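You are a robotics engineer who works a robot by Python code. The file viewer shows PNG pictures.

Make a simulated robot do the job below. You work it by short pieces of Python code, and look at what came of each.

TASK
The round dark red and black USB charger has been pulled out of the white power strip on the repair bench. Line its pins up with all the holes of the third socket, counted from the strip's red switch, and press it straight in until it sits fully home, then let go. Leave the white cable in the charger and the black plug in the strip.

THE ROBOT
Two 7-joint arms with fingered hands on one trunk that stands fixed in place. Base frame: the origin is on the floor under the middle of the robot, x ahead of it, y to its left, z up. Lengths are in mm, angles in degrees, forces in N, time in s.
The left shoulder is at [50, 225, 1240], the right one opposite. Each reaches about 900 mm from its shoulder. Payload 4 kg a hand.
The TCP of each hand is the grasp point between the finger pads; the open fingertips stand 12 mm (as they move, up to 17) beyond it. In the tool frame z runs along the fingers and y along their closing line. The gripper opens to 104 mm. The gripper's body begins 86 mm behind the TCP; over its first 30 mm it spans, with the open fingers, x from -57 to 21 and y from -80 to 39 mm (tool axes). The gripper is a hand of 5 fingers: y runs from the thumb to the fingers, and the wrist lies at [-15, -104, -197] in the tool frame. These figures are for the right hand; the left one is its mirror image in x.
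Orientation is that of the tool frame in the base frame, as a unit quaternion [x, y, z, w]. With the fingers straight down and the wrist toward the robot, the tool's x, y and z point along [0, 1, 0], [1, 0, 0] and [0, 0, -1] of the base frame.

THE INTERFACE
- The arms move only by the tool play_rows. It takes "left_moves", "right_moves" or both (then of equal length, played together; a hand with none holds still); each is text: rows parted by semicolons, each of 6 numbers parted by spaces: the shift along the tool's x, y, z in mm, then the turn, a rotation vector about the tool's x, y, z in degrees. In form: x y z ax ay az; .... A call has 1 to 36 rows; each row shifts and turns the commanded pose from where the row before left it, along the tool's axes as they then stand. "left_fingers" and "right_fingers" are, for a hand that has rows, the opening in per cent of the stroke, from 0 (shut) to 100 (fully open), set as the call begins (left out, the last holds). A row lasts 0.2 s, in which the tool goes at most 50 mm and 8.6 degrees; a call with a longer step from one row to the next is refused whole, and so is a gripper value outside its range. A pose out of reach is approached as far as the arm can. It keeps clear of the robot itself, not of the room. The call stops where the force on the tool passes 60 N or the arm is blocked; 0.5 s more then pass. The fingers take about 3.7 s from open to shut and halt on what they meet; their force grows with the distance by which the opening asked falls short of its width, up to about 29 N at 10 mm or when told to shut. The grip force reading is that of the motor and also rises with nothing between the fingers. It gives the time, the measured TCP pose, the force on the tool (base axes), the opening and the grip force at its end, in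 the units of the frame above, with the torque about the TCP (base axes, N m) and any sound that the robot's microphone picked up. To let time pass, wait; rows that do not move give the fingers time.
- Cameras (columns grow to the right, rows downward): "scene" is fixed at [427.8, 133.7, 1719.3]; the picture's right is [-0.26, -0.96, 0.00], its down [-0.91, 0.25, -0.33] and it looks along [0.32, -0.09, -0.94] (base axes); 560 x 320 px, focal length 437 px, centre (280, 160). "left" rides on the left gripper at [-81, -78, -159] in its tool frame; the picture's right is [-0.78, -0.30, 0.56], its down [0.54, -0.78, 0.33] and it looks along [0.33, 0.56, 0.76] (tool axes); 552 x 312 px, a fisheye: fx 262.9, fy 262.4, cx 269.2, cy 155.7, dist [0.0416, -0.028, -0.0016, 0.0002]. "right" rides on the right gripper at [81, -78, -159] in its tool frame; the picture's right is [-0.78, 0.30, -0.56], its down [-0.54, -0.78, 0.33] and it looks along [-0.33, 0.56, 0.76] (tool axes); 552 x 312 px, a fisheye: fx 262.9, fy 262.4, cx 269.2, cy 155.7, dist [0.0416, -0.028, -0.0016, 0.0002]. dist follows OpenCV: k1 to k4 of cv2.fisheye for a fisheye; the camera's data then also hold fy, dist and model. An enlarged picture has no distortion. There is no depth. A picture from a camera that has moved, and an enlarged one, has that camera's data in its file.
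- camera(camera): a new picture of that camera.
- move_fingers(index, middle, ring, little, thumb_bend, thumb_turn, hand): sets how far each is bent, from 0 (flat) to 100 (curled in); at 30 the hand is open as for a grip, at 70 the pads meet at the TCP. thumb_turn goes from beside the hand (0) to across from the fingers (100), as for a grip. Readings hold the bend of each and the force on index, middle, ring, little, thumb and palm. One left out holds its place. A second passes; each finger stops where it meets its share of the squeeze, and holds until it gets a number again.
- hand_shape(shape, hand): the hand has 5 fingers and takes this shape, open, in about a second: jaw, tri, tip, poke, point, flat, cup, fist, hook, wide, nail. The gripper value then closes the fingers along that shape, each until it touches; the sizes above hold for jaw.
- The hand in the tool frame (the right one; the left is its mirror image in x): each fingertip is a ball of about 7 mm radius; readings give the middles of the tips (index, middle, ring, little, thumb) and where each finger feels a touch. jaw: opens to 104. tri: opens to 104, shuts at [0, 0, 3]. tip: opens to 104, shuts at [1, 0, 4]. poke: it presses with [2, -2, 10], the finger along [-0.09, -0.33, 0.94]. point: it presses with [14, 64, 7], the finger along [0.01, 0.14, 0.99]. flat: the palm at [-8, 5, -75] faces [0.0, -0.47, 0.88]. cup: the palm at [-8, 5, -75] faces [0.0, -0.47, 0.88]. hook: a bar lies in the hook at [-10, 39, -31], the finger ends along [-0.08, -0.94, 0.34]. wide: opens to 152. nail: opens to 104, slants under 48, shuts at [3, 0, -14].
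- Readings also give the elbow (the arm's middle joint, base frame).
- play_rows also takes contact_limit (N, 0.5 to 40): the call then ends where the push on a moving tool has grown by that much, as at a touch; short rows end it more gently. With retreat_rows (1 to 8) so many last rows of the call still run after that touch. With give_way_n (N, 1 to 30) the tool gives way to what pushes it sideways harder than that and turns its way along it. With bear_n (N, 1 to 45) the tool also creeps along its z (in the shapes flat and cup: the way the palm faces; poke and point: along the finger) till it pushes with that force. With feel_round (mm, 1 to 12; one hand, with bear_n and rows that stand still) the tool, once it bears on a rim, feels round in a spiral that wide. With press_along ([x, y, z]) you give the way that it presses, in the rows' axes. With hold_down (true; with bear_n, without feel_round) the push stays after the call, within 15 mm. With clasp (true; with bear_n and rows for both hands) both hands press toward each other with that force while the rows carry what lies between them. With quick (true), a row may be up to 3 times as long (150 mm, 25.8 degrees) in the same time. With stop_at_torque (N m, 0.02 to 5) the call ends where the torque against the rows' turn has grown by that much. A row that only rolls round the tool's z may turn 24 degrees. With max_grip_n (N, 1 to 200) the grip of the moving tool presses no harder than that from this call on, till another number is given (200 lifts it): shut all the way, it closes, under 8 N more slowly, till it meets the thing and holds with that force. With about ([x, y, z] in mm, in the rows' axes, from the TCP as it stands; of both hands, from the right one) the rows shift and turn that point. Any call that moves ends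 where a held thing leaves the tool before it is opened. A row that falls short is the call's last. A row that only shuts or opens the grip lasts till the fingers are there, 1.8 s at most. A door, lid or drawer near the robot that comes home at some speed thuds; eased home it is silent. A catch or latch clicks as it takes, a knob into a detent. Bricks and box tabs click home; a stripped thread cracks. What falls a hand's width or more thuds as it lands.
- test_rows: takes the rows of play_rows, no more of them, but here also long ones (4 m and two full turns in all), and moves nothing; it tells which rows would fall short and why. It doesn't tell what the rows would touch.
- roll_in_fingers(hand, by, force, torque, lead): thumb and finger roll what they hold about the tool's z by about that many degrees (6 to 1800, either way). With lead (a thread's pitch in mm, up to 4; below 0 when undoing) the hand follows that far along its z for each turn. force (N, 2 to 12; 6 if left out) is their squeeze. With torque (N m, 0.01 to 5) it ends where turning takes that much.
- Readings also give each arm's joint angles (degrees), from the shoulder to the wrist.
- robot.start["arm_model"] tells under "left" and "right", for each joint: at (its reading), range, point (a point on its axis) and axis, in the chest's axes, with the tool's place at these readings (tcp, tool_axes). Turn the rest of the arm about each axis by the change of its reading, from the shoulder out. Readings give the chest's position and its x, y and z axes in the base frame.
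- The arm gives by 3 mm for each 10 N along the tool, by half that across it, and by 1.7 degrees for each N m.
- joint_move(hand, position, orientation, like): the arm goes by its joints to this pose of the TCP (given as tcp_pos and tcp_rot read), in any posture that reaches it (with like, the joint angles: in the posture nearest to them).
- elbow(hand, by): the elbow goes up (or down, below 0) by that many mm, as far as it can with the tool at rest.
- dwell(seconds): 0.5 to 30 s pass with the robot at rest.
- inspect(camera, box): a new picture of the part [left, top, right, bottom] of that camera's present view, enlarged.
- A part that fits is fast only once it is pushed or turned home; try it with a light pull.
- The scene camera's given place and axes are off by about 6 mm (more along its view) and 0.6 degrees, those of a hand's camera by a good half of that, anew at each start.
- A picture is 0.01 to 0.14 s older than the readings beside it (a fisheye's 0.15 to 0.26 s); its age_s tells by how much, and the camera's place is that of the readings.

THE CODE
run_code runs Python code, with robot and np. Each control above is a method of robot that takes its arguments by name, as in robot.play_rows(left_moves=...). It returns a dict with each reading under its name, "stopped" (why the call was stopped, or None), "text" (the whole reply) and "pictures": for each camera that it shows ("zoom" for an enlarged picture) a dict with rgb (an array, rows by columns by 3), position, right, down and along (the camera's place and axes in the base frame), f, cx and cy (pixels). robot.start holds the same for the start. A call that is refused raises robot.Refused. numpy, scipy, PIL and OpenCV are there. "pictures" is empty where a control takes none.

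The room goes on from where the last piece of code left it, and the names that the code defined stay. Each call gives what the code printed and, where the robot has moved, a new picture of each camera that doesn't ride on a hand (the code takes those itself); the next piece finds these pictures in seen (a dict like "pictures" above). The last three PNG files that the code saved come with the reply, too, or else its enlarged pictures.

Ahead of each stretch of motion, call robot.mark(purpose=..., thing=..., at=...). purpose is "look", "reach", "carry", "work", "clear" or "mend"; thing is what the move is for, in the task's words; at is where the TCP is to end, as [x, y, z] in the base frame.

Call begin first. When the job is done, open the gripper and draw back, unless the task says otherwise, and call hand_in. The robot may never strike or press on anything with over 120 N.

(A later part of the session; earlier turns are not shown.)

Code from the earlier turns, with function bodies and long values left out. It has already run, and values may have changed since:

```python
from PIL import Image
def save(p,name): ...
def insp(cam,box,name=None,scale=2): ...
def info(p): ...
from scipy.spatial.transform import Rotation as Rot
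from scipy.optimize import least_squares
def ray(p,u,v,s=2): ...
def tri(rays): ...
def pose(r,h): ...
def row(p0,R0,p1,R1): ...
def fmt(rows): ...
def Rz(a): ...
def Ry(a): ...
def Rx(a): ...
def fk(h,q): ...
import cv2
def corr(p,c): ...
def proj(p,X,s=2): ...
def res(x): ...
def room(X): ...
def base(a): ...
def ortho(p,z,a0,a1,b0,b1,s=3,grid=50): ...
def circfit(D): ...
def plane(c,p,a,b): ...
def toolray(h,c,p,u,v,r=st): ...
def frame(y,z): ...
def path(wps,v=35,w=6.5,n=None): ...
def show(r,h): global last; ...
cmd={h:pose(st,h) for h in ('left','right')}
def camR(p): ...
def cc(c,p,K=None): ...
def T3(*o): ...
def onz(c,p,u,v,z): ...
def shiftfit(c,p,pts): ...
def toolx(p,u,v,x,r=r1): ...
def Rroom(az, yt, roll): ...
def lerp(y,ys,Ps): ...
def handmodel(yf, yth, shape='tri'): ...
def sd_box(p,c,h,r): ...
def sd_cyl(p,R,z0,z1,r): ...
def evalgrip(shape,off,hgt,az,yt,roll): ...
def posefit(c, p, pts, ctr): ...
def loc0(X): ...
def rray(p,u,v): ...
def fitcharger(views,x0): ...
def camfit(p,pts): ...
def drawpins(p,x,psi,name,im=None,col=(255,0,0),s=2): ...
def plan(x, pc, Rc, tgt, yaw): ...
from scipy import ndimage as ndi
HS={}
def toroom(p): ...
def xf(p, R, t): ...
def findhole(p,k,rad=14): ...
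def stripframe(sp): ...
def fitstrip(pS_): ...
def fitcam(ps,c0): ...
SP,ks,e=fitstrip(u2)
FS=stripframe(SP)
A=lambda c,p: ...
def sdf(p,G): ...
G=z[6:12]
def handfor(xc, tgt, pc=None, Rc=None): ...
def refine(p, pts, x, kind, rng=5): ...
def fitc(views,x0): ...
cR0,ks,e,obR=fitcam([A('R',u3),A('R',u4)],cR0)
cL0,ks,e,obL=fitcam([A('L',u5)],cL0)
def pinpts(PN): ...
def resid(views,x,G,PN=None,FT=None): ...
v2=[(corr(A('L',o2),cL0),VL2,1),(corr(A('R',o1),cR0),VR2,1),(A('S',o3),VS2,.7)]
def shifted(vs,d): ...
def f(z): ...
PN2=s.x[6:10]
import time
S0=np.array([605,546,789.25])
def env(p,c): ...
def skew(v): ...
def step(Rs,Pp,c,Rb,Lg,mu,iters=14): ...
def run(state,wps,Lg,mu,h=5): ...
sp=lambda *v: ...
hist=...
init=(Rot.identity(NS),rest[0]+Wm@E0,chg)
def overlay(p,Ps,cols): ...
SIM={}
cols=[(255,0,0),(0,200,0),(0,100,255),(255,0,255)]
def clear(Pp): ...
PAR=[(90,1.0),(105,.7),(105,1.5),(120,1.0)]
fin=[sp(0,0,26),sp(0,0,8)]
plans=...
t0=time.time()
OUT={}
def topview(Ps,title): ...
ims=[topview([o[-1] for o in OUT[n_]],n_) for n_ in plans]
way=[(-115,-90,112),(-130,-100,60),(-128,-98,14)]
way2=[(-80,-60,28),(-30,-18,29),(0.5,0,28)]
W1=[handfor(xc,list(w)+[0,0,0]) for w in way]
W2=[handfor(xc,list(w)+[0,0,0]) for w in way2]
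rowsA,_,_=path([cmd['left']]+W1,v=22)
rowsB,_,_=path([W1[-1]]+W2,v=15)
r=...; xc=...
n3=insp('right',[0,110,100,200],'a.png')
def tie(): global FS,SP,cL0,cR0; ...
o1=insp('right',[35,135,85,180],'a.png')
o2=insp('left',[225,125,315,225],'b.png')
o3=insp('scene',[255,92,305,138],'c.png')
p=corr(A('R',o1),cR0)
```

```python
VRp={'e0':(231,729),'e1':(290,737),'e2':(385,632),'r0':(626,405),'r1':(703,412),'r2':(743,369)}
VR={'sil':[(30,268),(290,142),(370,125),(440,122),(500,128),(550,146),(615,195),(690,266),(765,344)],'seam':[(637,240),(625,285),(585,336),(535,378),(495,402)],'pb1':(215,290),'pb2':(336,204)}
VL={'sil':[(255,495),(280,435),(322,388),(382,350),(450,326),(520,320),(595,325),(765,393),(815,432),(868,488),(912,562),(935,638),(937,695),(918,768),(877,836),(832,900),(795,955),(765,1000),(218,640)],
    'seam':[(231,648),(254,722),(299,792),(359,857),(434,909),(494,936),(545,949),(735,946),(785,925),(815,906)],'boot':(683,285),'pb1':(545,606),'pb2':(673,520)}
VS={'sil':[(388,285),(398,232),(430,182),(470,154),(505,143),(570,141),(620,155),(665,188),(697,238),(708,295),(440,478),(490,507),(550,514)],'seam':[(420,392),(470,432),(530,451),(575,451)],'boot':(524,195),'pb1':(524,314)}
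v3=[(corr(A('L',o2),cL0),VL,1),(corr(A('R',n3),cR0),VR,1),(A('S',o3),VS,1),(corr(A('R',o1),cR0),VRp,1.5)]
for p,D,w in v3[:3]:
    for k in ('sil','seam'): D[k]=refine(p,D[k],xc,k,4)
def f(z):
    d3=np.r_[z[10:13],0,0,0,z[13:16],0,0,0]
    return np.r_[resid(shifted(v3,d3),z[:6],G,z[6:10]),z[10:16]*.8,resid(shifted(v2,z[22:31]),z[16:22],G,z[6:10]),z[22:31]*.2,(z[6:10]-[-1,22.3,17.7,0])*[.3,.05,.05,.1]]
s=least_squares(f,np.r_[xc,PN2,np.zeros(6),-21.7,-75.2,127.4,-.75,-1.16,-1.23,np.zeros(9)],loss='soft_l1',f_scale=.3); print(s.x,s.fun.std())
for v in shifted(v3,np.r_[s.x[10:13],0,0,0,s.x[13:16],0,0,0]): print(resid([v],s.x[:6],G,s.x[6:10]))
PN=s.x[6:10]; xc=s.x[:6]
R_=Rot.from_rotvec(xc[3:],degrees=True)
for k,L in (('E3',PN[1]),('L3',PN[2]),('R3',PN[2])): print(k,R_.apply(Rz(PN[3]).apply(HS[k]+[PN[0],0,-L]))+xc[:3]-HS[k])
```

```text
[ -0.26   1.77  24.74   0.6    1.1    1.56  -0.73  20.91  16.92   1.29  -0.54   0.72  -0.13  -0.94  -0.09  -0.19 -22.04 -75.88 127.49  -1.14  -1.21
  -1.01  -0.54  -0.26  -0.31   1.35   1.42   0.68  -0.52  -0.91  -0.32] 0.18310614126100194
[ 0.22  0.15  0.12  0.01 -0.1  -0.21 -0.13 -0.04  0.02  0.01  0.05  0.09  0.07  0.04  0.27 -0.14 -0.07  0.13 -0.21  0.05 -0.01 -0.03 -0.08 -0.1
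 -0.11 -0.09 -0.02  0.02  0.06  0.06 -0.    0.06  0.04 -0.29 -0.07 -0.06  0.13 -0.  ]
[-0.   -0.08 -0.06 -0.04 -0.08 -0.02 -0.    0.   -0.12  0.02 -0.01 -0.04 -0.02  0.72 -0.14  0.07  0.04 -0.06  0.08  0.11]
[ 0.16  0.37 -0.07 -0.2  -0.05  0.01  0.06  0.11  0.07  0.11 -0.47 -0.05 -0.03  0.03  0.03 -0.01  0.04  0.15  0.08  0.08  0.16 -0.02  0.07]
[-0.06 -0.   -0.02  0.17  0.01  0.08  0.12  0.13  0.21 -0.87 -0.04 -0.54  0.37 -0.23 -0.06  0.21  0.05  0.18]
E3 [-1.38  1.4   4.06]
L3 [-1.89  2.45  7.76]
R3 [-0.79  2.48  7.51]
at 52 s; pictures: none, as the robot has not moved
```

```python
plugv=[(corr(A('L',o2),cL0),[(515,418),(505,443),(495,470),(485,496),(476,520),(485,570),(500,583),(515,596),(570,591),(590,577),(610,564),(630,550),(650,536),(668,524),(682,503),(695,478),(708,453),(721,428),(734,402),(733,347),(540,382),(556,371),(572,360),(588,349)]),
 (corr(A('R',n3),cR0),[(195,87),(225,111),(255,135),(285,159),(315,183),(320,217),(295,236),(270,253),(245,270),(190,290),(165,286),(130,272),(100,253),(60,227),(20,201),(125,61),(150,66)]),
 (A('S',o3),[(485,258),(485,275),(485,292),(497,307),(512,312),(535,302),(543,284),(551,266),(558,250),(563,228),(563,208),(563,195),(491,233),(498,218),(548,180)])]
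def plugres(p,pts,x,z):
    R=(Rot.from_rotvec(x[3:6],degrees=True)*Rz(z[0])).inv(); o=R.apply(p['position']-x[:3]); d=R.apply(np.array([ray(p,u,v)[1] for u,v in pts]))
    t=(d@(z[1:4]-o))[:,None]+np.linspace(-14,14,561); return sd_box(o+d[:,None]*t[...,None],z[1:4],z[4:7],z[7]).min(1)
z0=np.array([0,0,4,47.5,7.7,3.8,8,1.5])
def refine2(p,pts,fun,rng=4):
    im=ndi.gaussian_filter(p['rgb'].astype(float),(0.5,0.5,0)); out=[]
    for u,v in pts:
        g=fun([(u,v),(u+1,v),(u,v+1)]); n=np.array([g[1]-g[0],g[2]-g[0]]); n/=np.linalg.norm(n); t=np.array([-n[1],n[0]])
        s_=np.arange(-rng-1,rng+1.01,.25); Q=(np.array([u,v])+s_[:,None,None]*n+np.arange(-6,7)[None,:,None]*t)/2-.5
        prof=np.stack([ndi.map_coordinates(im[...,c],[Q[...,1],Q[...,0]],order=3).mean(1) for c in range(3)],-1)
        out.append(tuple(np.array([u,v])+s_[4+np.linalg.norm(prof[8:]-prof[:-8],axis=1).argmax()]*n))
    return out
plugv=[(p,refine2(p,pts,lambda q:plugres(p,q,xc,z0))) for p,pts in plugv]
def f(z):
    x=xc.copy(); x[3:5]+=z[17:19]
    return np.r_[np.concatenate([plugres(dict(p,position=p['position']+d),pts,x,z) for (p,pts),d in zip(plugv,z[8:17].reshape(3,3))]),z[8:17]*.1,z[17:19]*.05]
s=least_squares(f,np.r_[z0,np.zeros(11)],loss='soft_l1',f_scale=.1); print(s.x,s.fun.std(),'plug yaw',xc[5]+s.x[0],'tilt',xc[3:5]+s.x[17:19])
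print(np.sqrt(np.diag(np.linalg.inv(s.jac.T@s.jac)))[[0,17,18]]*s.fun.std())
```

```text
[ 0.97  0.56  3.57 48.46  8.26  4.22  9.42  2.8  -0.13  0.03  0.18  0.82  0.62  0.03 -0.58 -0.67 -0.21  0.27 -0.46] 0.0771121036047667 plug yaw 2.526223256663277 tilt [0.86 0.65]
[0.34 0.34 0.39]
at 52 s; pictures: none, as the robot has not moved
```

```python
xc[3:5]=[0.7,0.9]; xc[0]-=0.07; PN[3]=1.05
home=np.array([0.8,0,0,0,0,-1.05])
robot.mark(purpose='carry',thing='round dark red and black USB charger',at=handfor(xc,home)[0].round(1).tolist())
tg=home+[0,0,21.8,0,0,0]; wc=handfor(xc,tg)
rows,_,_=path([cmd['left'],wc],n=4)
r=robot.play_rows(left_moves=fmt(rows),contact_limit=2.5); show(r,'left')
if not r['stopped']: cmd['left']=wc; xc=tg
o1=insp('right',[35,135,85,180],'a.png')
o2=insp('left',[225,125,315,225],'b.png')
o3=insp('scene',[255,92,305,138],'c.png')
n3=insp('right',[0,110,100,200])
```

```text
t 53.2 stopped None | tcp room [592.06 532.45 843.5 ] F room [-0.19  0.23 -0.8 ] T [0.02, 0.02, 0.02]
 w 46.9 ff 16.0 bend [40.0, 100.0, 100.0, 100.0, 66.0, 100.0] forces [13.1, 0.0, 0.1, 0.0, 13.0, 0.1]
 tips [[-0.5, 46.4, 4.3], [9.5, -3.0, -57.7], [24.3, -3.2, -66.1], [37.0, -5.5, -70.9], [-0.9, -12.6, 3.1]] 
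 tips room [[616.3, 572.3, 842.9], [544.4, 552.0, 871.4], [530.4, 559.1, 864.9], [519.1, 562.5, 857.7], [589.1, 519.9, 841.9]]
 q [53.9, 7.2, -57.9, 37.5, 39.8, -14.4, 72.6] wristdist 658.4 [('left_touch', [[0.0, 42.0, 3.7], None, None, None, [-1.5, -7.3, 3.4]]), ('right_touch', [[-2.3, 25.4, 3.0], None, None, None, [-1.2, -30.6, 3.4]])]
at 53 s; pictures: scene, a.png, b.png, c.png
```

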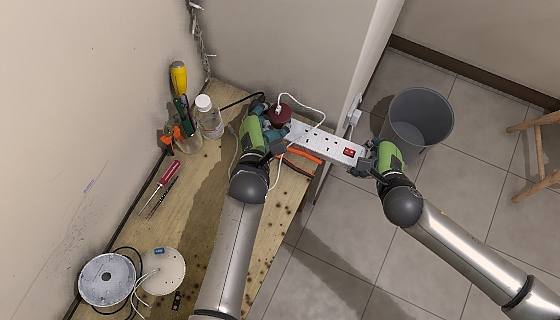

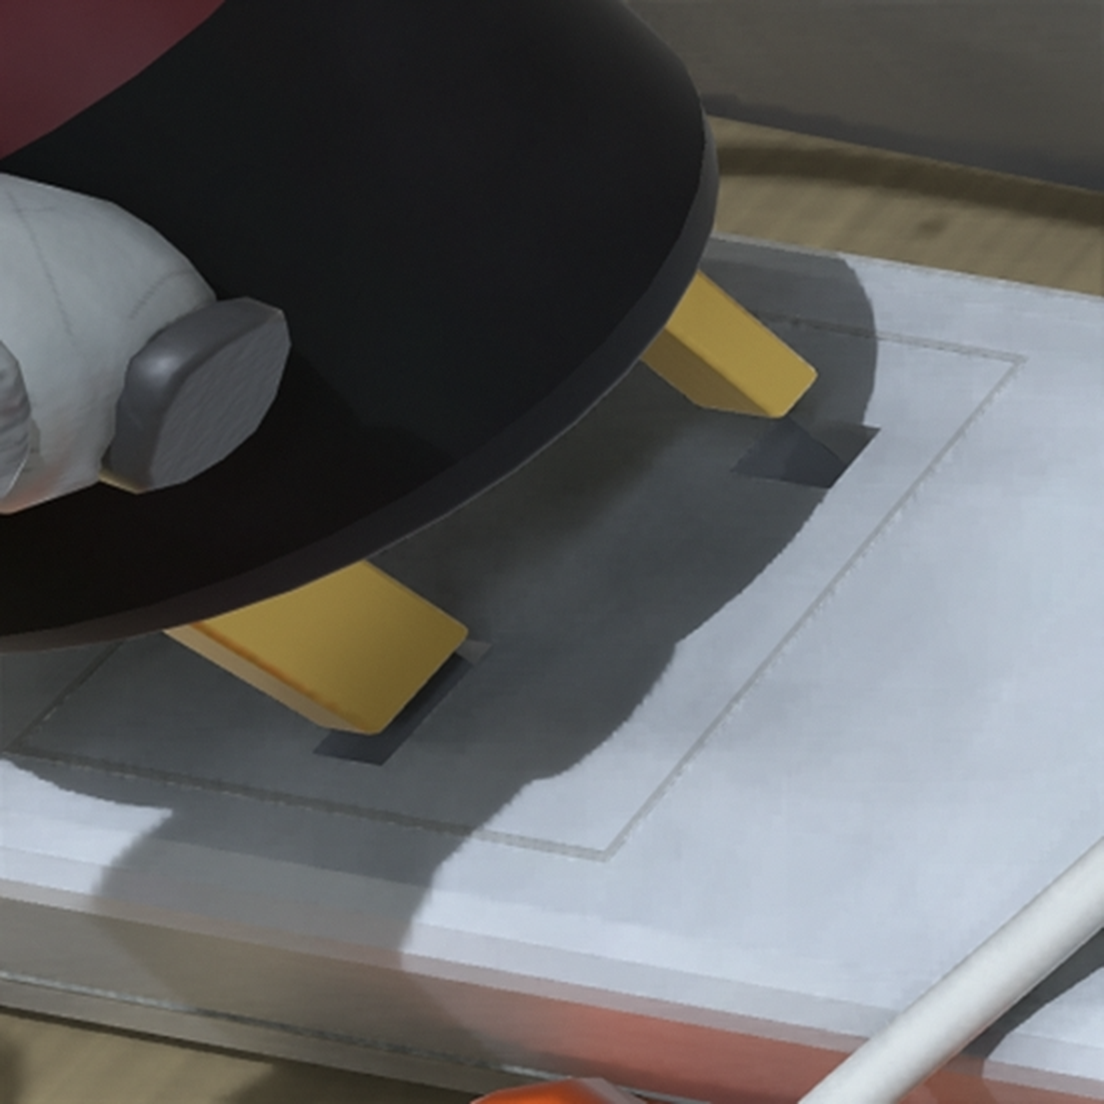

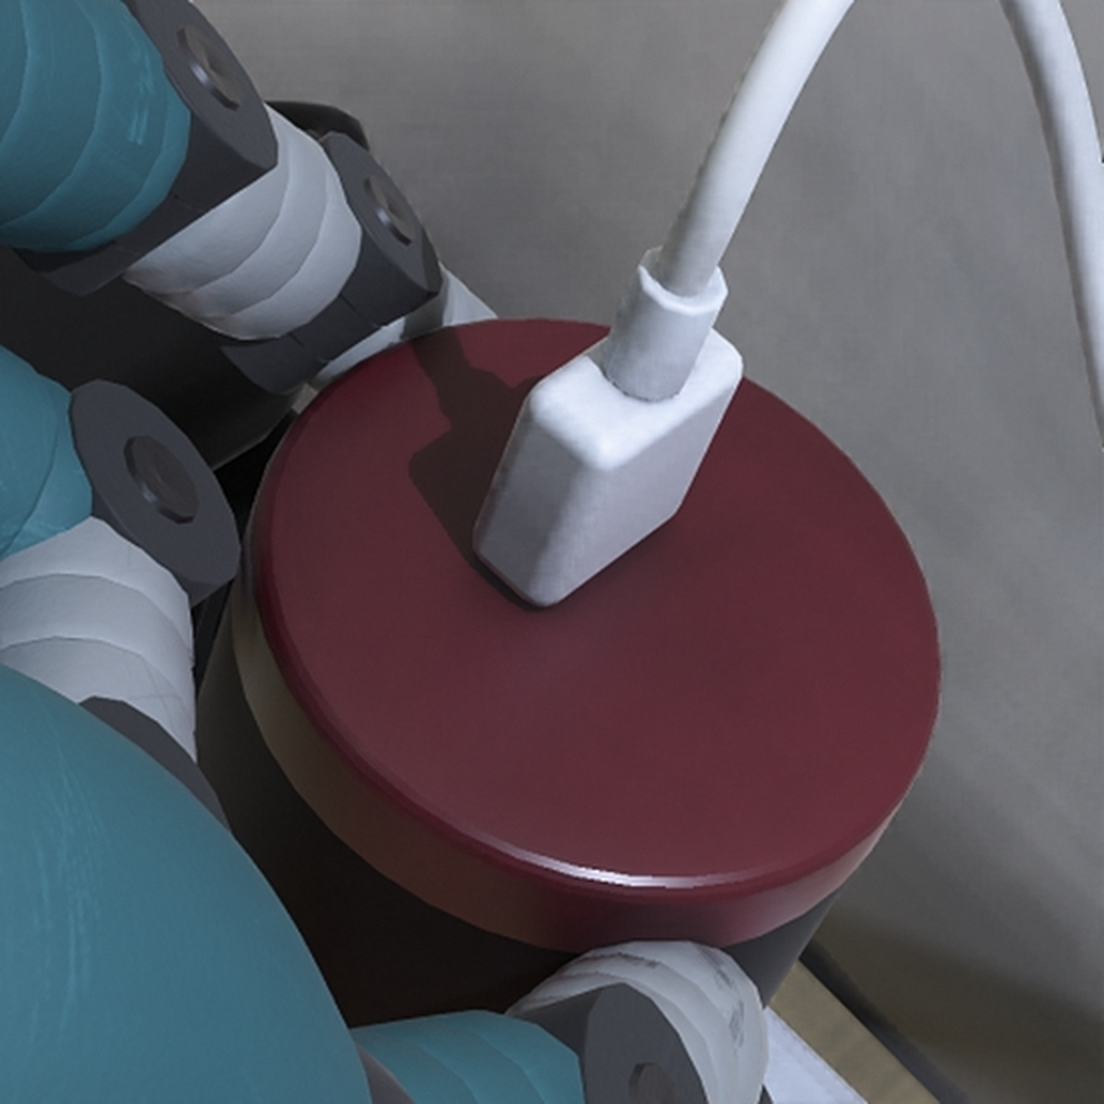

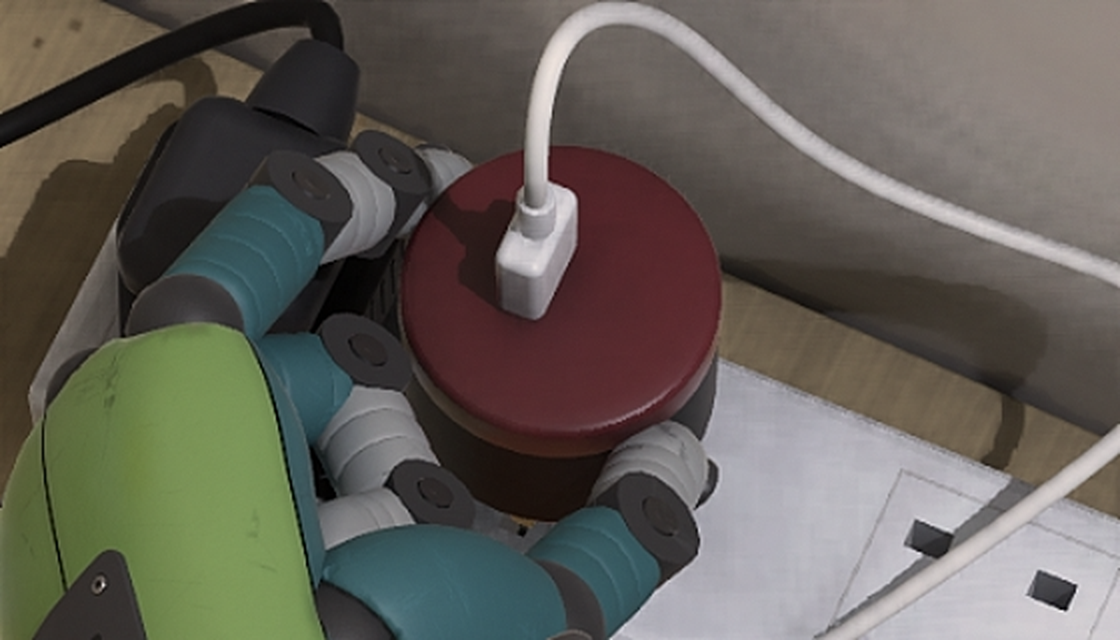

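```python
def carry_pts(vold,xold,pnew,xnew):
    # predict the picked outline points in a new picture and snap them to its edges
    p,D,w=vold; Dn={}
    c0=proj(p,Rot.from_rotvec(xold[3:],degrees=True).apply([0,0,28])+xold[:3]); c1=proj(pnew,Rot.from_rotvec(xnew[3:],degrees=True).apply([0,0,28])+xnew[:3])
    for k in ('sil','seam'):
        pts=[]
        for uv in D[k]:
            uv=np.array(uv)+c1-c0
            for _ in range(2):
                g=resid([(pnew,{k:[uv,uv+[1,0],uv+[0,1]]},1)],xnew,G); n=np.array([g[1]-g[0],g[2]-g[0]]); uv=uv-g[0]*n/(n@n)
            pts.append(uv)
        Dn[k]=refine(pnew,pts,xnew,k,7)
    return (pnew,Dn,w)
x3=np.array([-0.26,1.77,24.74,.6,1.1,1.56])
tie()
v4=[carry_pts(v3[0],x3,corr(A('L',o2),cL0),xc),carry_pts(v3[1],x3,corr(A('R',n3),cR0),xc),carry_pts(v3[2],x3,A('S',o3),xc),
    (corr(A('R',o1),cR0),{'e0':(316,728),'e1':(375,738),'e2':(468,634),'r0':(699,410),'r1':(779,421),'r2':(818,376)},1.5)]
v4[0][1].update({'boot':(683,283),'pb1':(546,604),'pb2':(674,518)}); v4[2][1].update({'boot':(537,201),'pb1':(535,320)})
def f(z): return np.r_[resid(shifted(v4,np.r_[z[6:9],0,0,0,z[9:12],0,0,0]),z[:6],G,PN),z[6:12]*.8]
s=least_squares(f,np.r_[xc,np.zeros(6)],loss='soft_l1',f_scale=.2); print(s.x,s.fun.std())
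xm=s.x[:6]; R_=Rot.from_rotvec(xm[3:],degrees=True)
for k,L in (('E3',PN[1]),('L3',PN[2]),('R3',PN[2])): print(k,R_.apply(Rz(PN[3]).apply(HS[k]+[PN[0],0,-L]))+xm[:3]-HS[k])
Image.fromarray(n3['rgb']).save('a.png')
```

```text
strip [604.83 545.59   1.68] ['E2', 'R2', 'E1', 'L1', 'R1'] 0.26
R [ 2.7  -2.94 -3.37  0.14  0.11  0.02] ['E2', 'R2', 'E1', 'L1', 'R1'] 0.34
L [ 4.52  0.82 -1.06 -0.29  0.22 -0.26] ['E2', 'R2', 'E1', 'L1', 'R1'] 0.35
[ 1.43 -0.01 22.29  0.15  0.36  0.33  0.96  0.06  0.17 -0.24  0.04 -0.09] 0.3238680720351458
E3 [ 0.58 -0.24  1.45]
L3 [0.33 0.28 5.34]
R3 [0.86 0.29 5.28]
at 53 s; pictures: a.png
```

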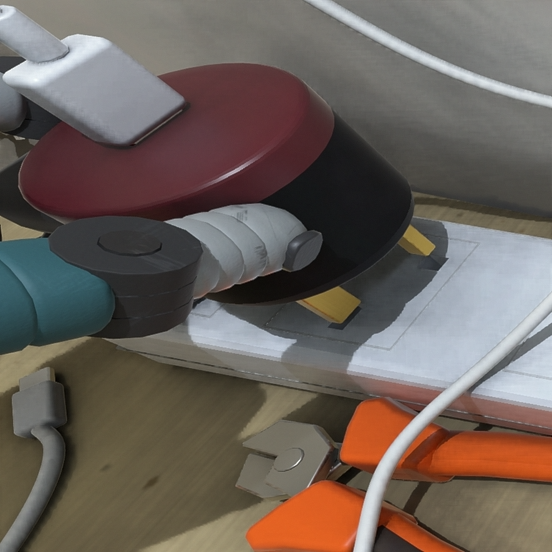

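```python
xc=np.array([1.40,-0.08,22.2,0.1,0.25,-0.45])
robot.mark(purpose='work',thing='round dark red and black USB charger',at=handfor(xc,home)[0].round(1).tolist())
wa=handfor(xc,home+[0,0,21.7,0,0,0]); tg=home+[0,0,12,0,0,0]; wc=handfor(xc,tg)
rows=[row(*cmd['left'],*wa)]+[row(*wa,*wc)/8]*8
r=robot.play_rows(left_moves=fmt(rows),contact_limit=5); show(r,'left'); print(r['text'][:300])
if not r['stopped']: cmd['left']=wc; xc=tg
o1=insp('right',[35,135,85,180],'a.png')
o2=insp('left',[225,125,315,225],'b.png')
o3=insp('scene',[255,92,305,138],'c.png')
```

```text
t 55.5 stopped None | tcp room [590.46 532.   833.4 ] F room [ 0.35 -1.02 -0.7 ] T [-0.03, 0.04, 0.01]
 w 46.9 ff 16.2 bend [40.0, 100.0, 100.0, 100.0, 66.0, 100.0] forces [13.0, 0.0, 0.0, 0.1, 13.0, 0.0]
 tips [[-0.5, 46.4, 4.3], [9.5, -3.0, -57.7], [24.3, -3.2, -66.1], [37.0, -5.5, -70.9], [-0.9, -12.6, 3.1]] 
 tips room [[615.3, 571.4, 832.4], [543.0, 552.6, 860.9], [529.1, 559.8, 854.3], [517.9, 563.3, 847.1], [587.3, 519.5, 831.9]]
 q [55.3, 6.8, -63.2, 33.8, 51.1, -10.9, 66.2] wristdist 663.1 [('left_touch', [[-1.2, 41.5, 3.3], None, None, None, [-1.4, -8.2, 2.0]]), ('right_touch', [[-1.5, 25.6, 3.1], None, None, None, [-0.9, -31.4, 2.8]])]
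time_s: 55.5
left_tcp_pos: [794.5, 21.0, 833.4]
left_tcp_rot: [0.507, 0.74, -0.238, 0.373]
left_contact_force: [-0.4, -1.0, -0.7]
left_wrist_torque: [-0.03, 0.04, 0.01]
left_grip_width: 46.9
left_finger_force: 16.2
left_shape: tip
left_bend: [40.0, 100.0, 100.0, 100.0, 66.0, 100.0]
left_finger force
at 55 s; pictures: scene, a.png, b.png, c.png
```

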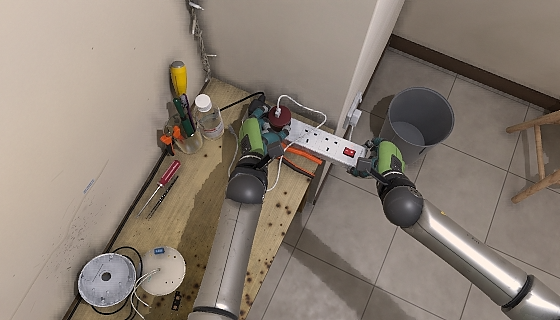

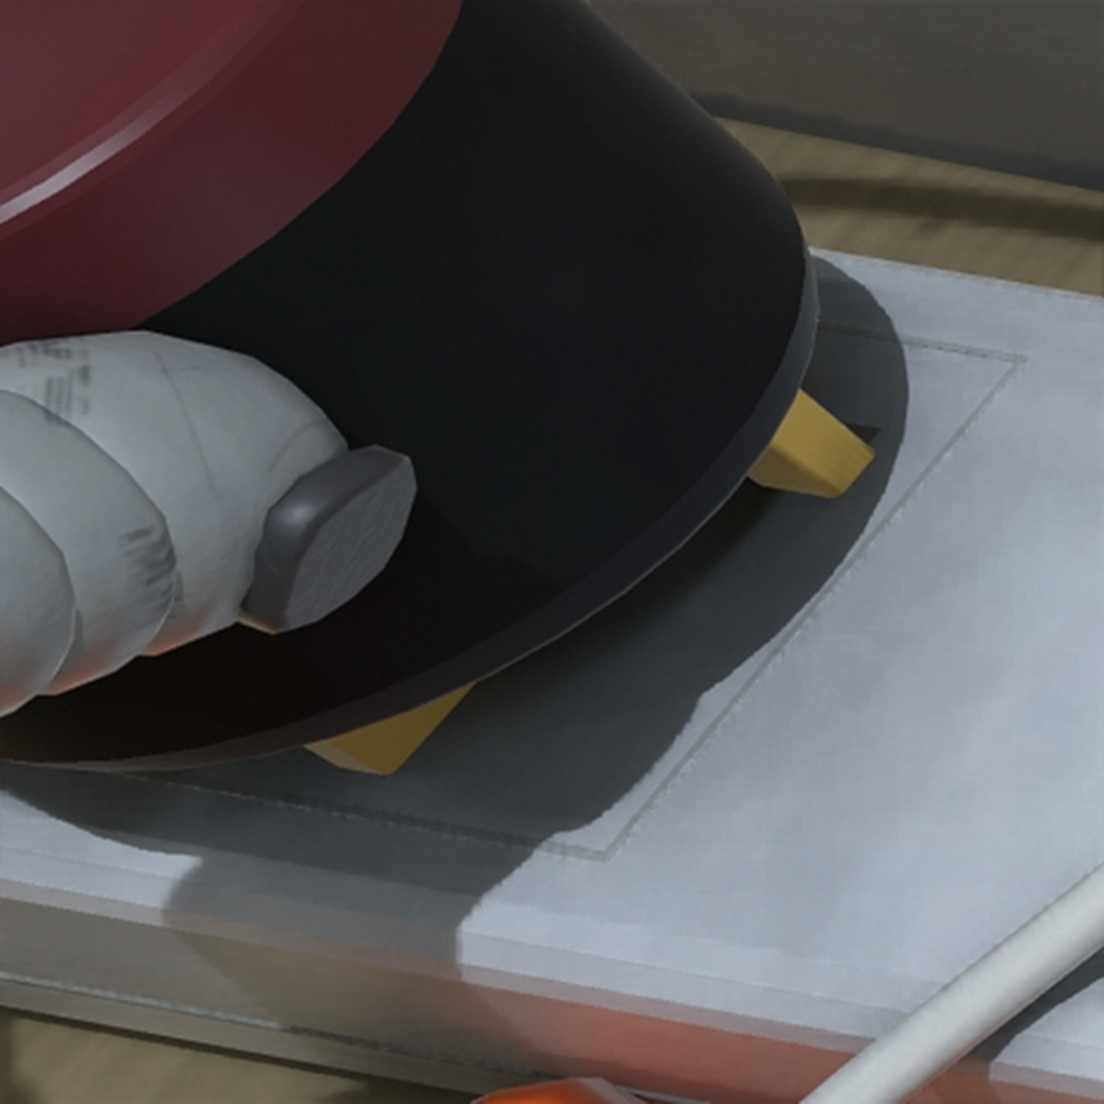

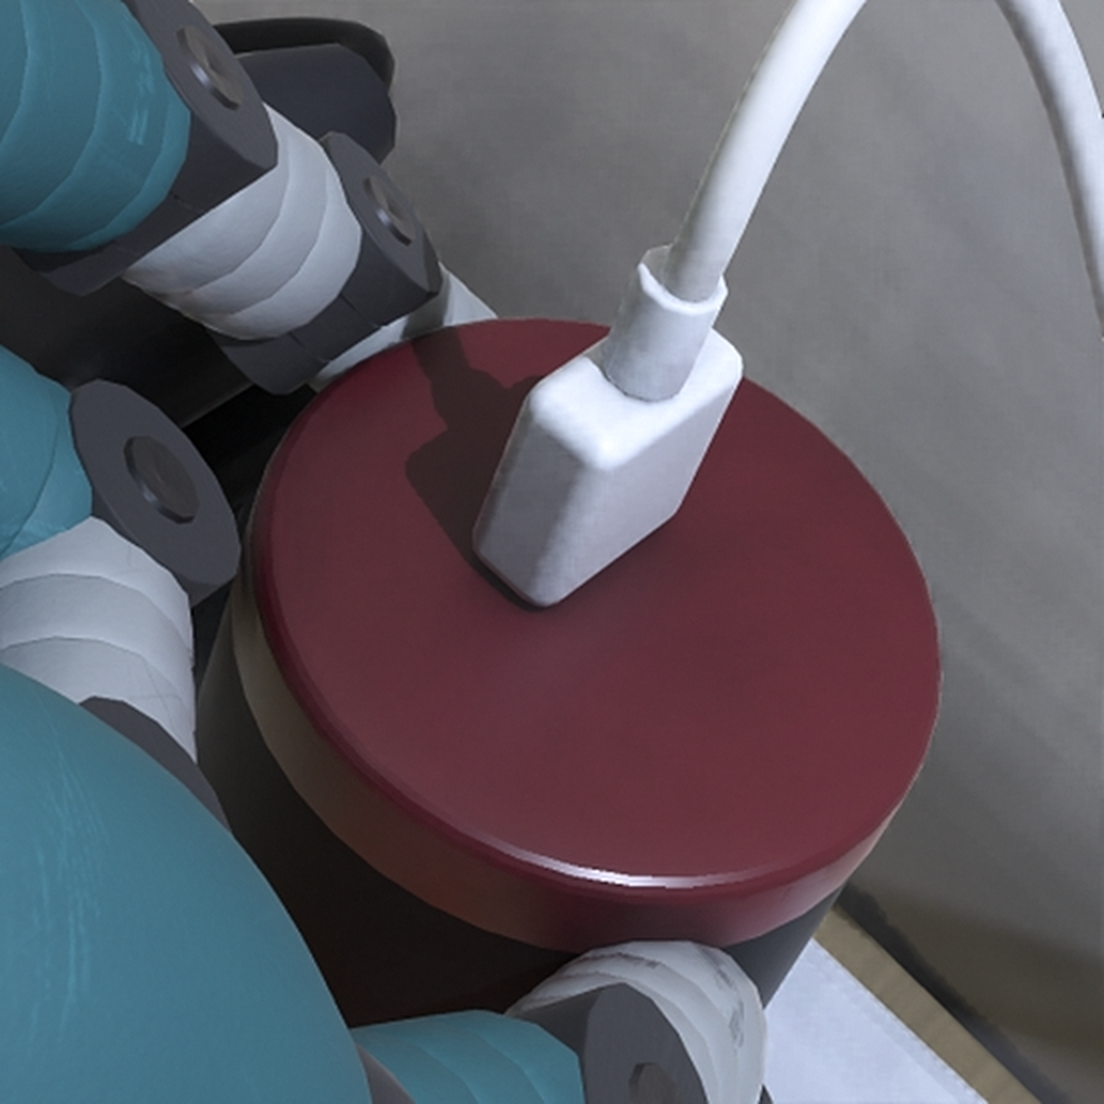

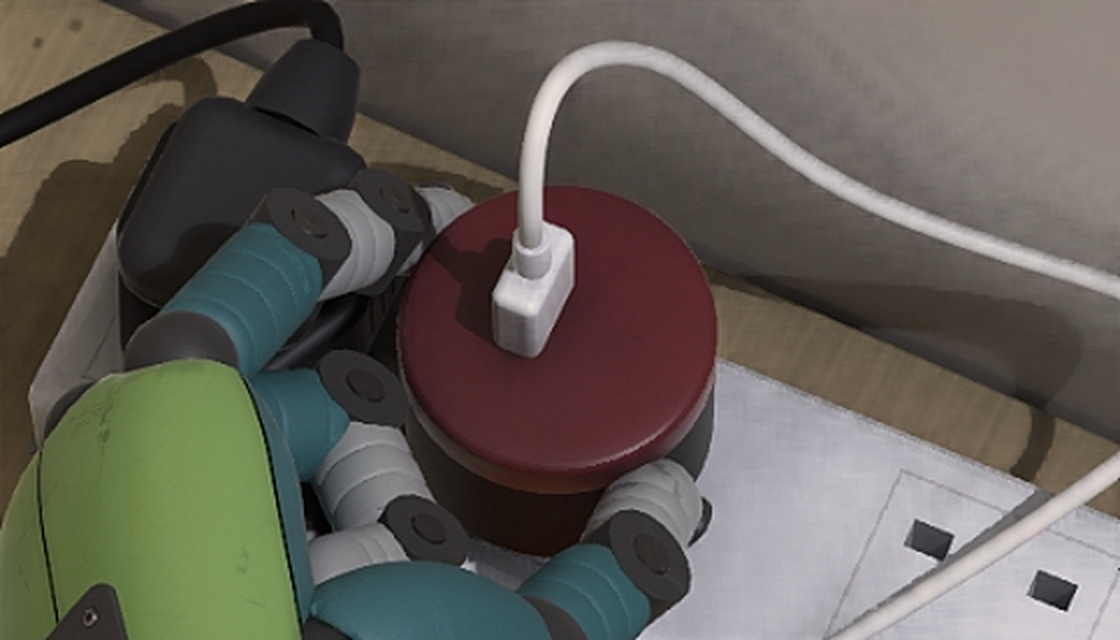

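```python
def entry(o1,pts):
    p=corr(A('R',o1),cR0); F=pinpts([0,0,0,0]); out={}
    for k,(u,v) in pts.items():
        o,d=ray(p,u-2,v+1); out[k]=(o-d*o[2]/d[2]-F[k])[:2]
    return out
en=entry(o1,{'e0':(331,767),'e1':(390,776),'e2':(473,686),'r0':(762,487),'r1':(839,499),'r2':(877,455)}); print(en)
d=np.mean(list(en.values()),0); yw=np.degrees((np.mean([en[k][1] for k in ('r0','r1','r2')])-np.mean([en[k][1] for k in ('e0','e1')]))/22.1)
d=np.mean([v for k,v in en.items() if k!='e2'],0); print(d,yw)
xc=home+[d[0],d[1],12,0,0,0.5*yw]
wa=handfor(xc,home+[0,0,10,0,0,0]); tg=home+[0.3,0.2,6,0,0,0]; wc=handfor(xc,tg)
rows=[row(*cmd['left'],*wa)/2]*2+[row(*wa,*wc)/3]*3
r=robot.play_rows(left_moves=fmt(rows),contact_limit=10); show(r,'left')
if not r['stopped']: cmd['left']=wc; xc=tg
o1=insp('right',[35,135,85,180],'a.png')
o3=insp('scene',[255,92,305,138],'c.png')
```

```text
{'e0': array([-1.33, -1.48]), 'e1': array([-1.23, -1.4 ]), 'e2': array([-2.45, -1.53]), 'r0': array([-1.39, -2.45]), 'r1': array([-1.29, -1.57]), 'r2': array([-1.53, -1.6 ])}
[-1.35 -1.7 ] -1.125172057851285
t 56.9 stopped None | tcp room [592.86 533.66 828.4 ] F room [-0.45 -1.17  0.4 ] T [0.02, -0.05, 0.02]
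 w 46.9 ff 16.1 bend [40.0, 100.0, 100.0, 100.0, 66.0, 100.0] forces [14.7, 0.1, 0.1, 0.0, 13.2, 0.0]
 tips [[-0.8, 44.9, 3.6], [9.5, -3.0, -57.7], [24.3, -3.2, -66.1], [37.0, -5.5, -70.9], [-0.9, -12.6, 3.1]] 
 tips room [[616.3, 572.1, 828.1], [545.3, 553.8, 856.0], [531.3, 560.9, 849.5], [520.1, 564.3, 842.3], [589.8, 521.1, 826.9]]
 q [56.2, 5.6, -65.5, 30.4, 55.9, -8.9, 63.4] wristdist 667.2 [('left_touch', [[-1.1, 42.2, 3.3], None, None, None, [-0.2, -7.8, 3.6]]), ('right_touch', [[-2.1, 25.0, 3.4], None, None, None, [-1.1, -31.3, 2.4]])]
at 57 s; pictures: scene, a.png, c.png
```

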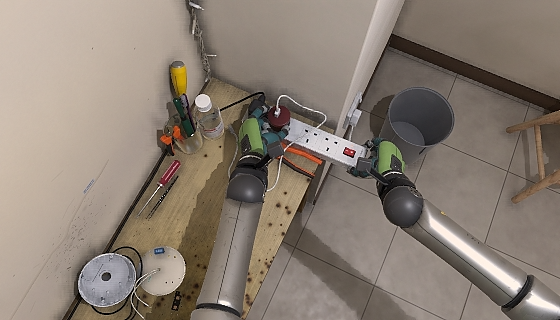

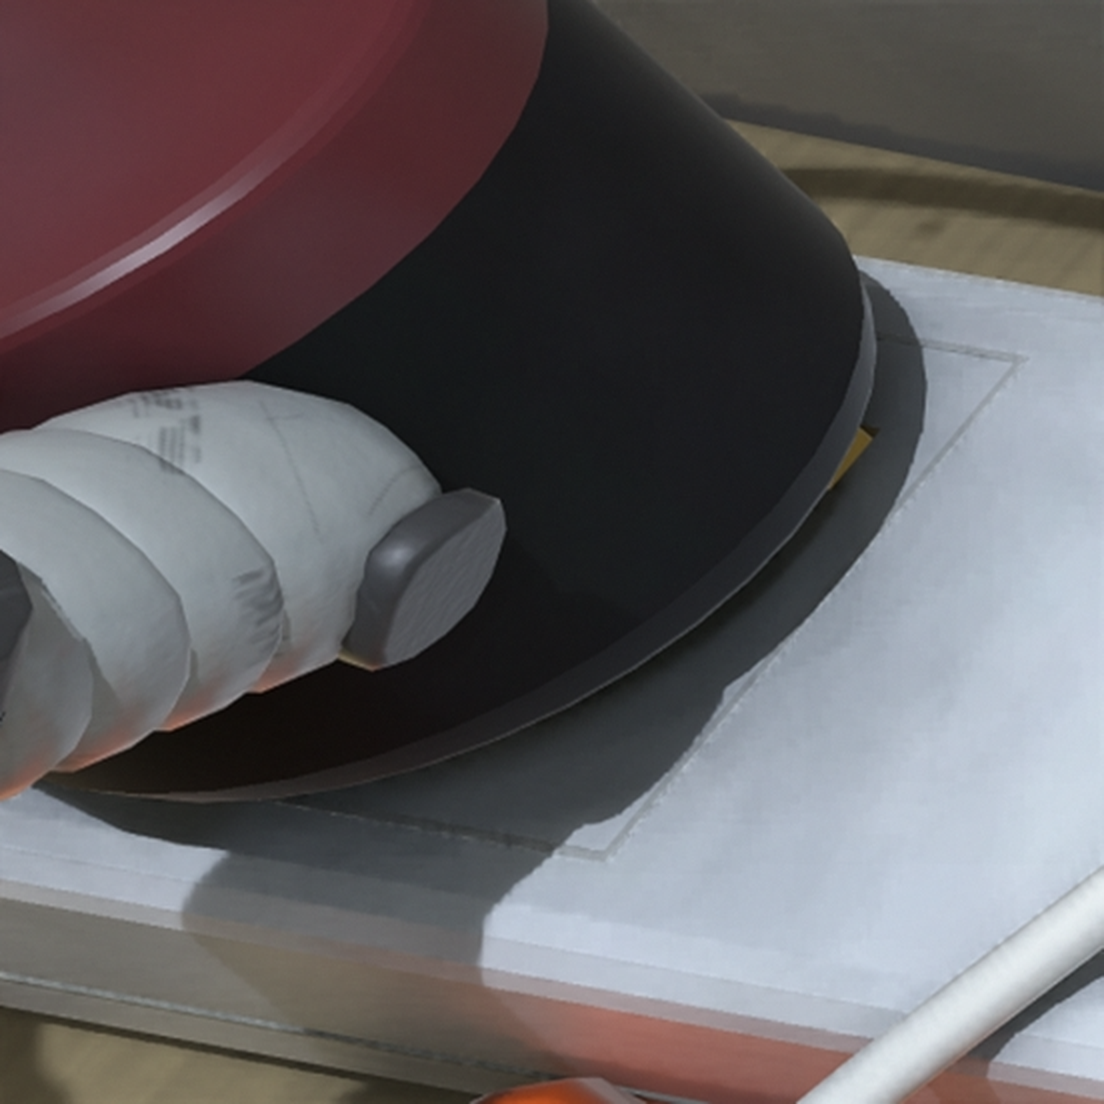

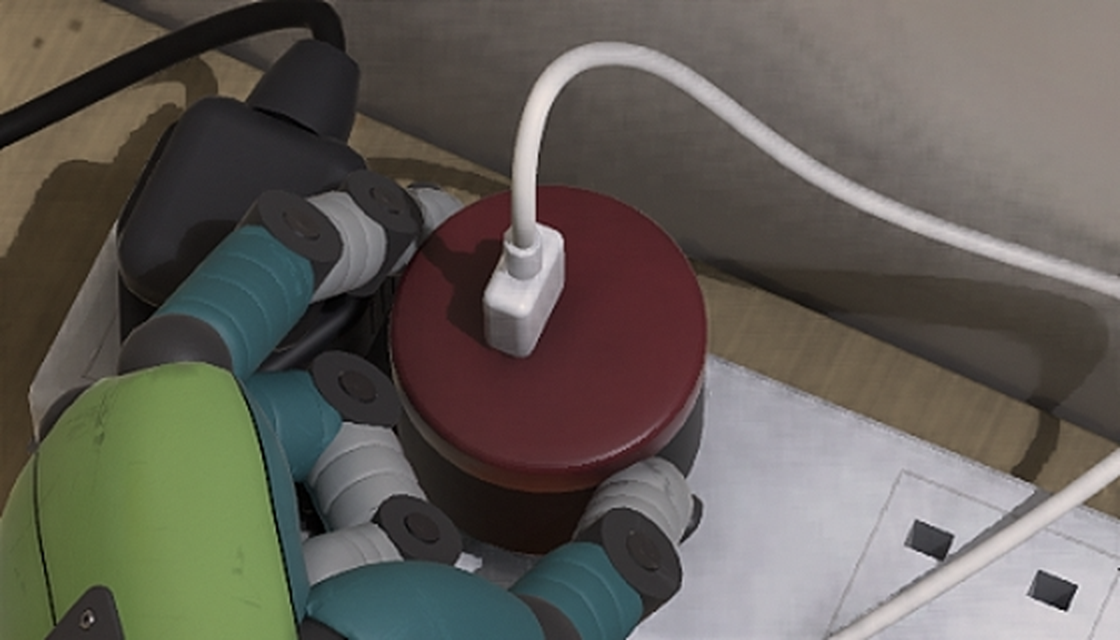

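```python
tg=home+[0.3,0.2,-2,0,0,0]; wc=handfor(xc,tg)
rows=[row(*cmd['left'],*wc)/8]*8
r=robot.play_rows(left_moves=fmt(rows),contact_limit=12); show(r,'left'); print(r['text'][:200],r['right_contact_force'])
if not r['stopped']: cmd['left']=wc; xc=tg
o1=insp('right',[35,135,85,180],'a.png')
o2=insp('left',[225,125,315,225],'b.png')
o3=insp('scene',[255,92,305,138],'c.png')
```

```text
t 58.8 stopped None | tcp room [593.28 532.7  822.  ] F room [-1.62 -4.41  3.7 ] T [0.17, -0.18, -0.02]
 w 46.7 ff 16.1 bend [40.0, 100.0, 100.0, 100.0, 66.0, 100.0] forces [19.7, 0.1, 0.0, 0.0, 14.0, 0.0]
 tips [[-2.9, 45.3, 5.3], [9.5, -3.0, -57.7], [24.3, -3.2, -66.1], [37.0, -5.5, -70.9], [-0.9, -12.6, 3.1]] 
 tips room [[619.4, 570.2, 822.7], [545.6, 552.8, 849.5], [531.7, 560.0, 842.9], [520.5, 563.5, 835.6], [590.2, 520.2, 820.4]]
 q [57.6, 4.7, -72.2, 27.5, 63.3, -5.8, 61.8] wristdist 670.1 [('left_touch', [[-2.6, 41.2, 3.7], None, None, None, [-1.2, -7.8, 2.7]]), ('right_touch', [[-2.1, 25.1, 3.3], None, None, None, [-0.5, -31.0, 3.2]])]
time_s: 58.8
left_tcp_pos: [797.1, 19.7, 822.0]
left_tcp_rot: [0.507, 0.74, -0.233, 0.376]
left_contact_force: [-4.1, -2.3, 3.7]
left_wrist_torque: [0.17, -0.18, -0.02]
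left_grip_width: 46.7
left_fing [1.4, 3.1, 0.4]
at 59 s; pictures: scene, a.png, b.png, c.png
```

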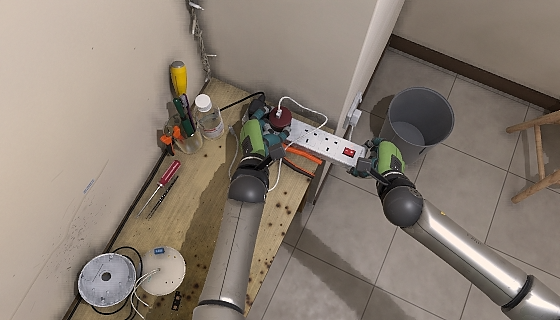

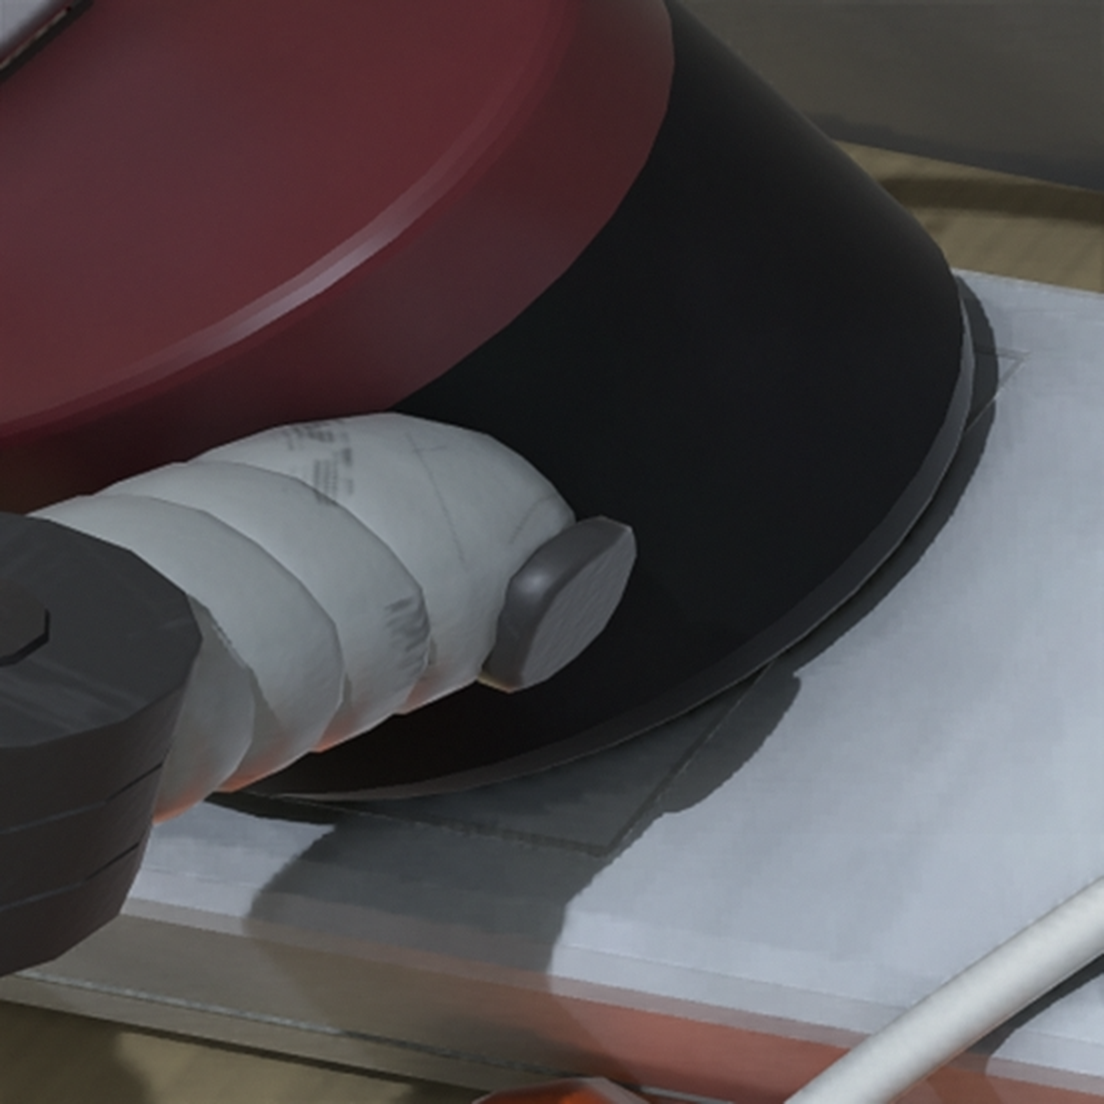

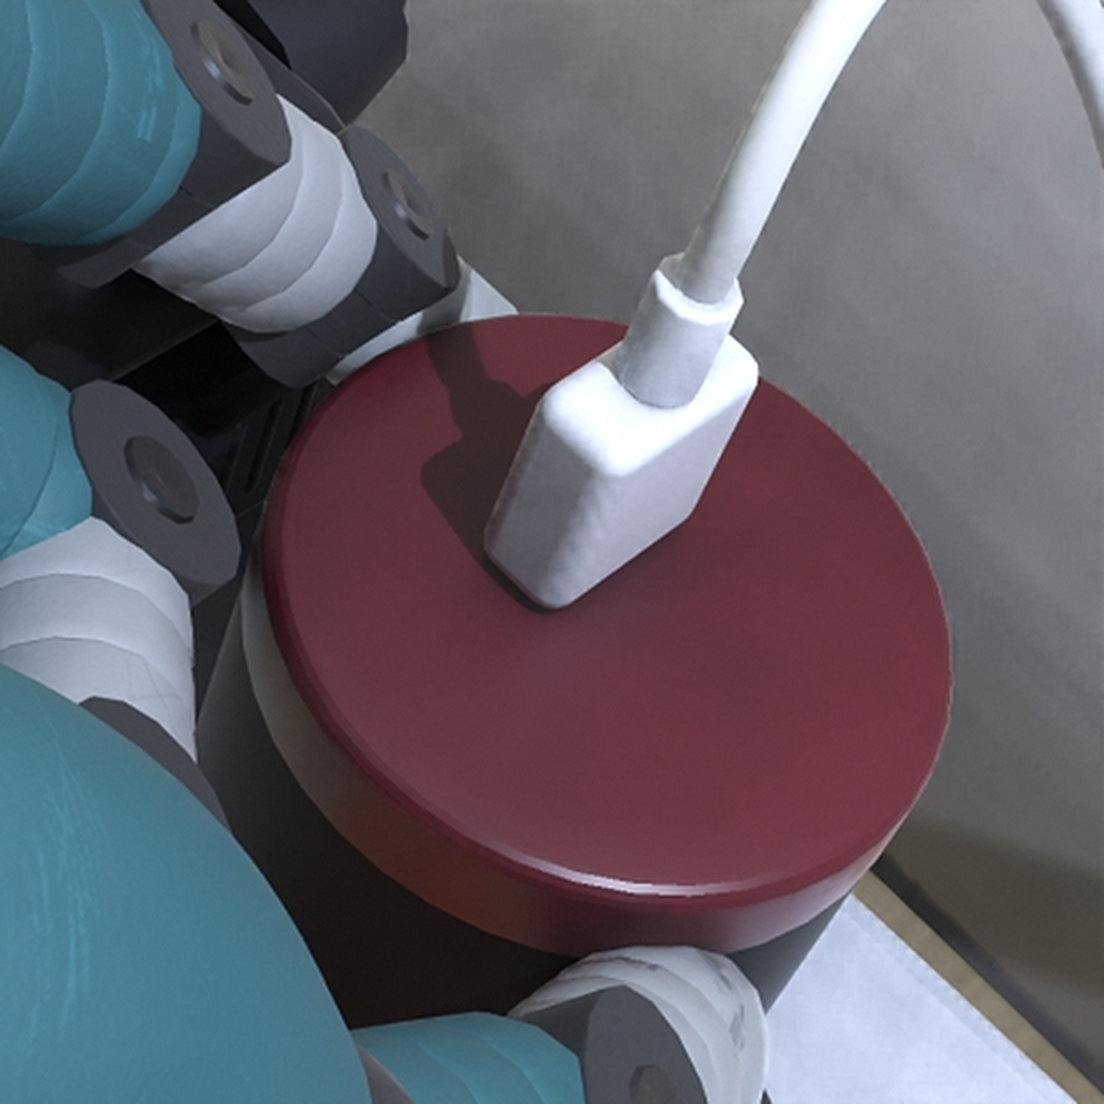

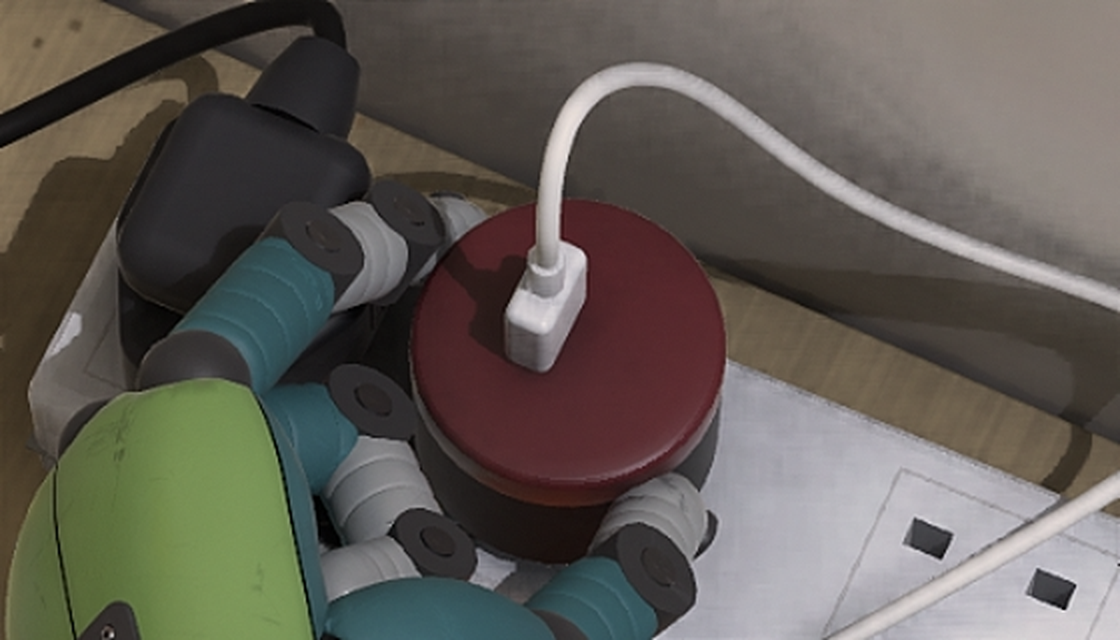

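```python
def autofit(x0,extraL=None,extraS=None,extraR=None,useL=True):
    n3=insp('right',[0,110,100,200]); o2=insp('left',[225,125,315,225]); o3=insp('scene',[255,92,305,138])
    cams=[corr(A('L',o2),cL0),corr(A('R',n3),cR0),A('S',o3)]; z=np.r_[x0,np.zeros(6)]
    for it in range(4):
        dsh=np.r_[z[6:9],0,0,0,z[9:12]].reshape(3,3)
        vs=[(cams[i],carry_pts(v3[i],x3,dict(cams[i],position=cams[i]['position']+dsh[i]),z[:6])[1],1 if (i or useL) else 1e-4) for i in range(3)]
        for v,e in zip(vs,(extraL,extraR,extraS)): v[1].update(e or {})
        s=least_squares(lambda z:np.r_[resid(shifted(vs,np.r_[z[6:9],0,0,0,z[9:12]]),z[:6],G,PN),z[6:9]*.2,(z[9:12]-[-.6,0,-.15])*2,(z[5]-x0[5])*.02],z,loss='soft_l1',f_scale=.2); z=s.x
    return z,s.fun.std(),cams
tie()
n3=insp('right',[0,110,100,200],'a.png')
vs=[(A('S',o3),{'sil':[(411,345),(425,280),(460,232),(500,210),(580,200),(640,218),(690,257),(720,310),(726,355),(445,520),(490,552),(545,565)],'seam':[(440,448),(490,487),(550,505),(590,504)],'boot':(547,262),'pb1':(545,373)},1),
    (corr(A('R',o1),cR0),{'sil':[(720,40),(800,116),(900,211)],'seam':[(674,60),(647,163),(571,268),(470,356),(395,404)]},1)]
xm,e=fitc(vs,home); print(xm,e)
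z,e,cams=autofit(xm,{'boot':(700,287),'pb1':(556,607),'pb2':(689,521)},{'boot':(547,262),'pb1':(545,373)}); print(z,e)
Image.fromarray(n3['rgb']).resize((1104,1104)).save('a.png')
```

```text
strip [605.19 545.88   1.51] ['E2', 'L2', 'R2', 'E1', 'L1', 'R1'] 0.28
R [ 2.68 -2.89 -3.32  0.15  0.11 -0.02] ['E2', 'R2', 'E1', 'L1', 'R1'] 0.37
L [ 3.18  0.92 -1.51 -0.25  0.3  -0.14] ['E2', 'L2', 'R2', 'E1', 'L1', 'R1'] 0.48
[ 2.87 -1.64  2.53 -0.1  -0.18  1.34] 0.29090324159599046
[ 3.33 -1.24  1.02  0.56 -0.65 -2.09 -0.05  0.3  -0.2  -0.33 -0.04 -0.12] 0.21578630900774073
at 59 s; pictures: a.png
```

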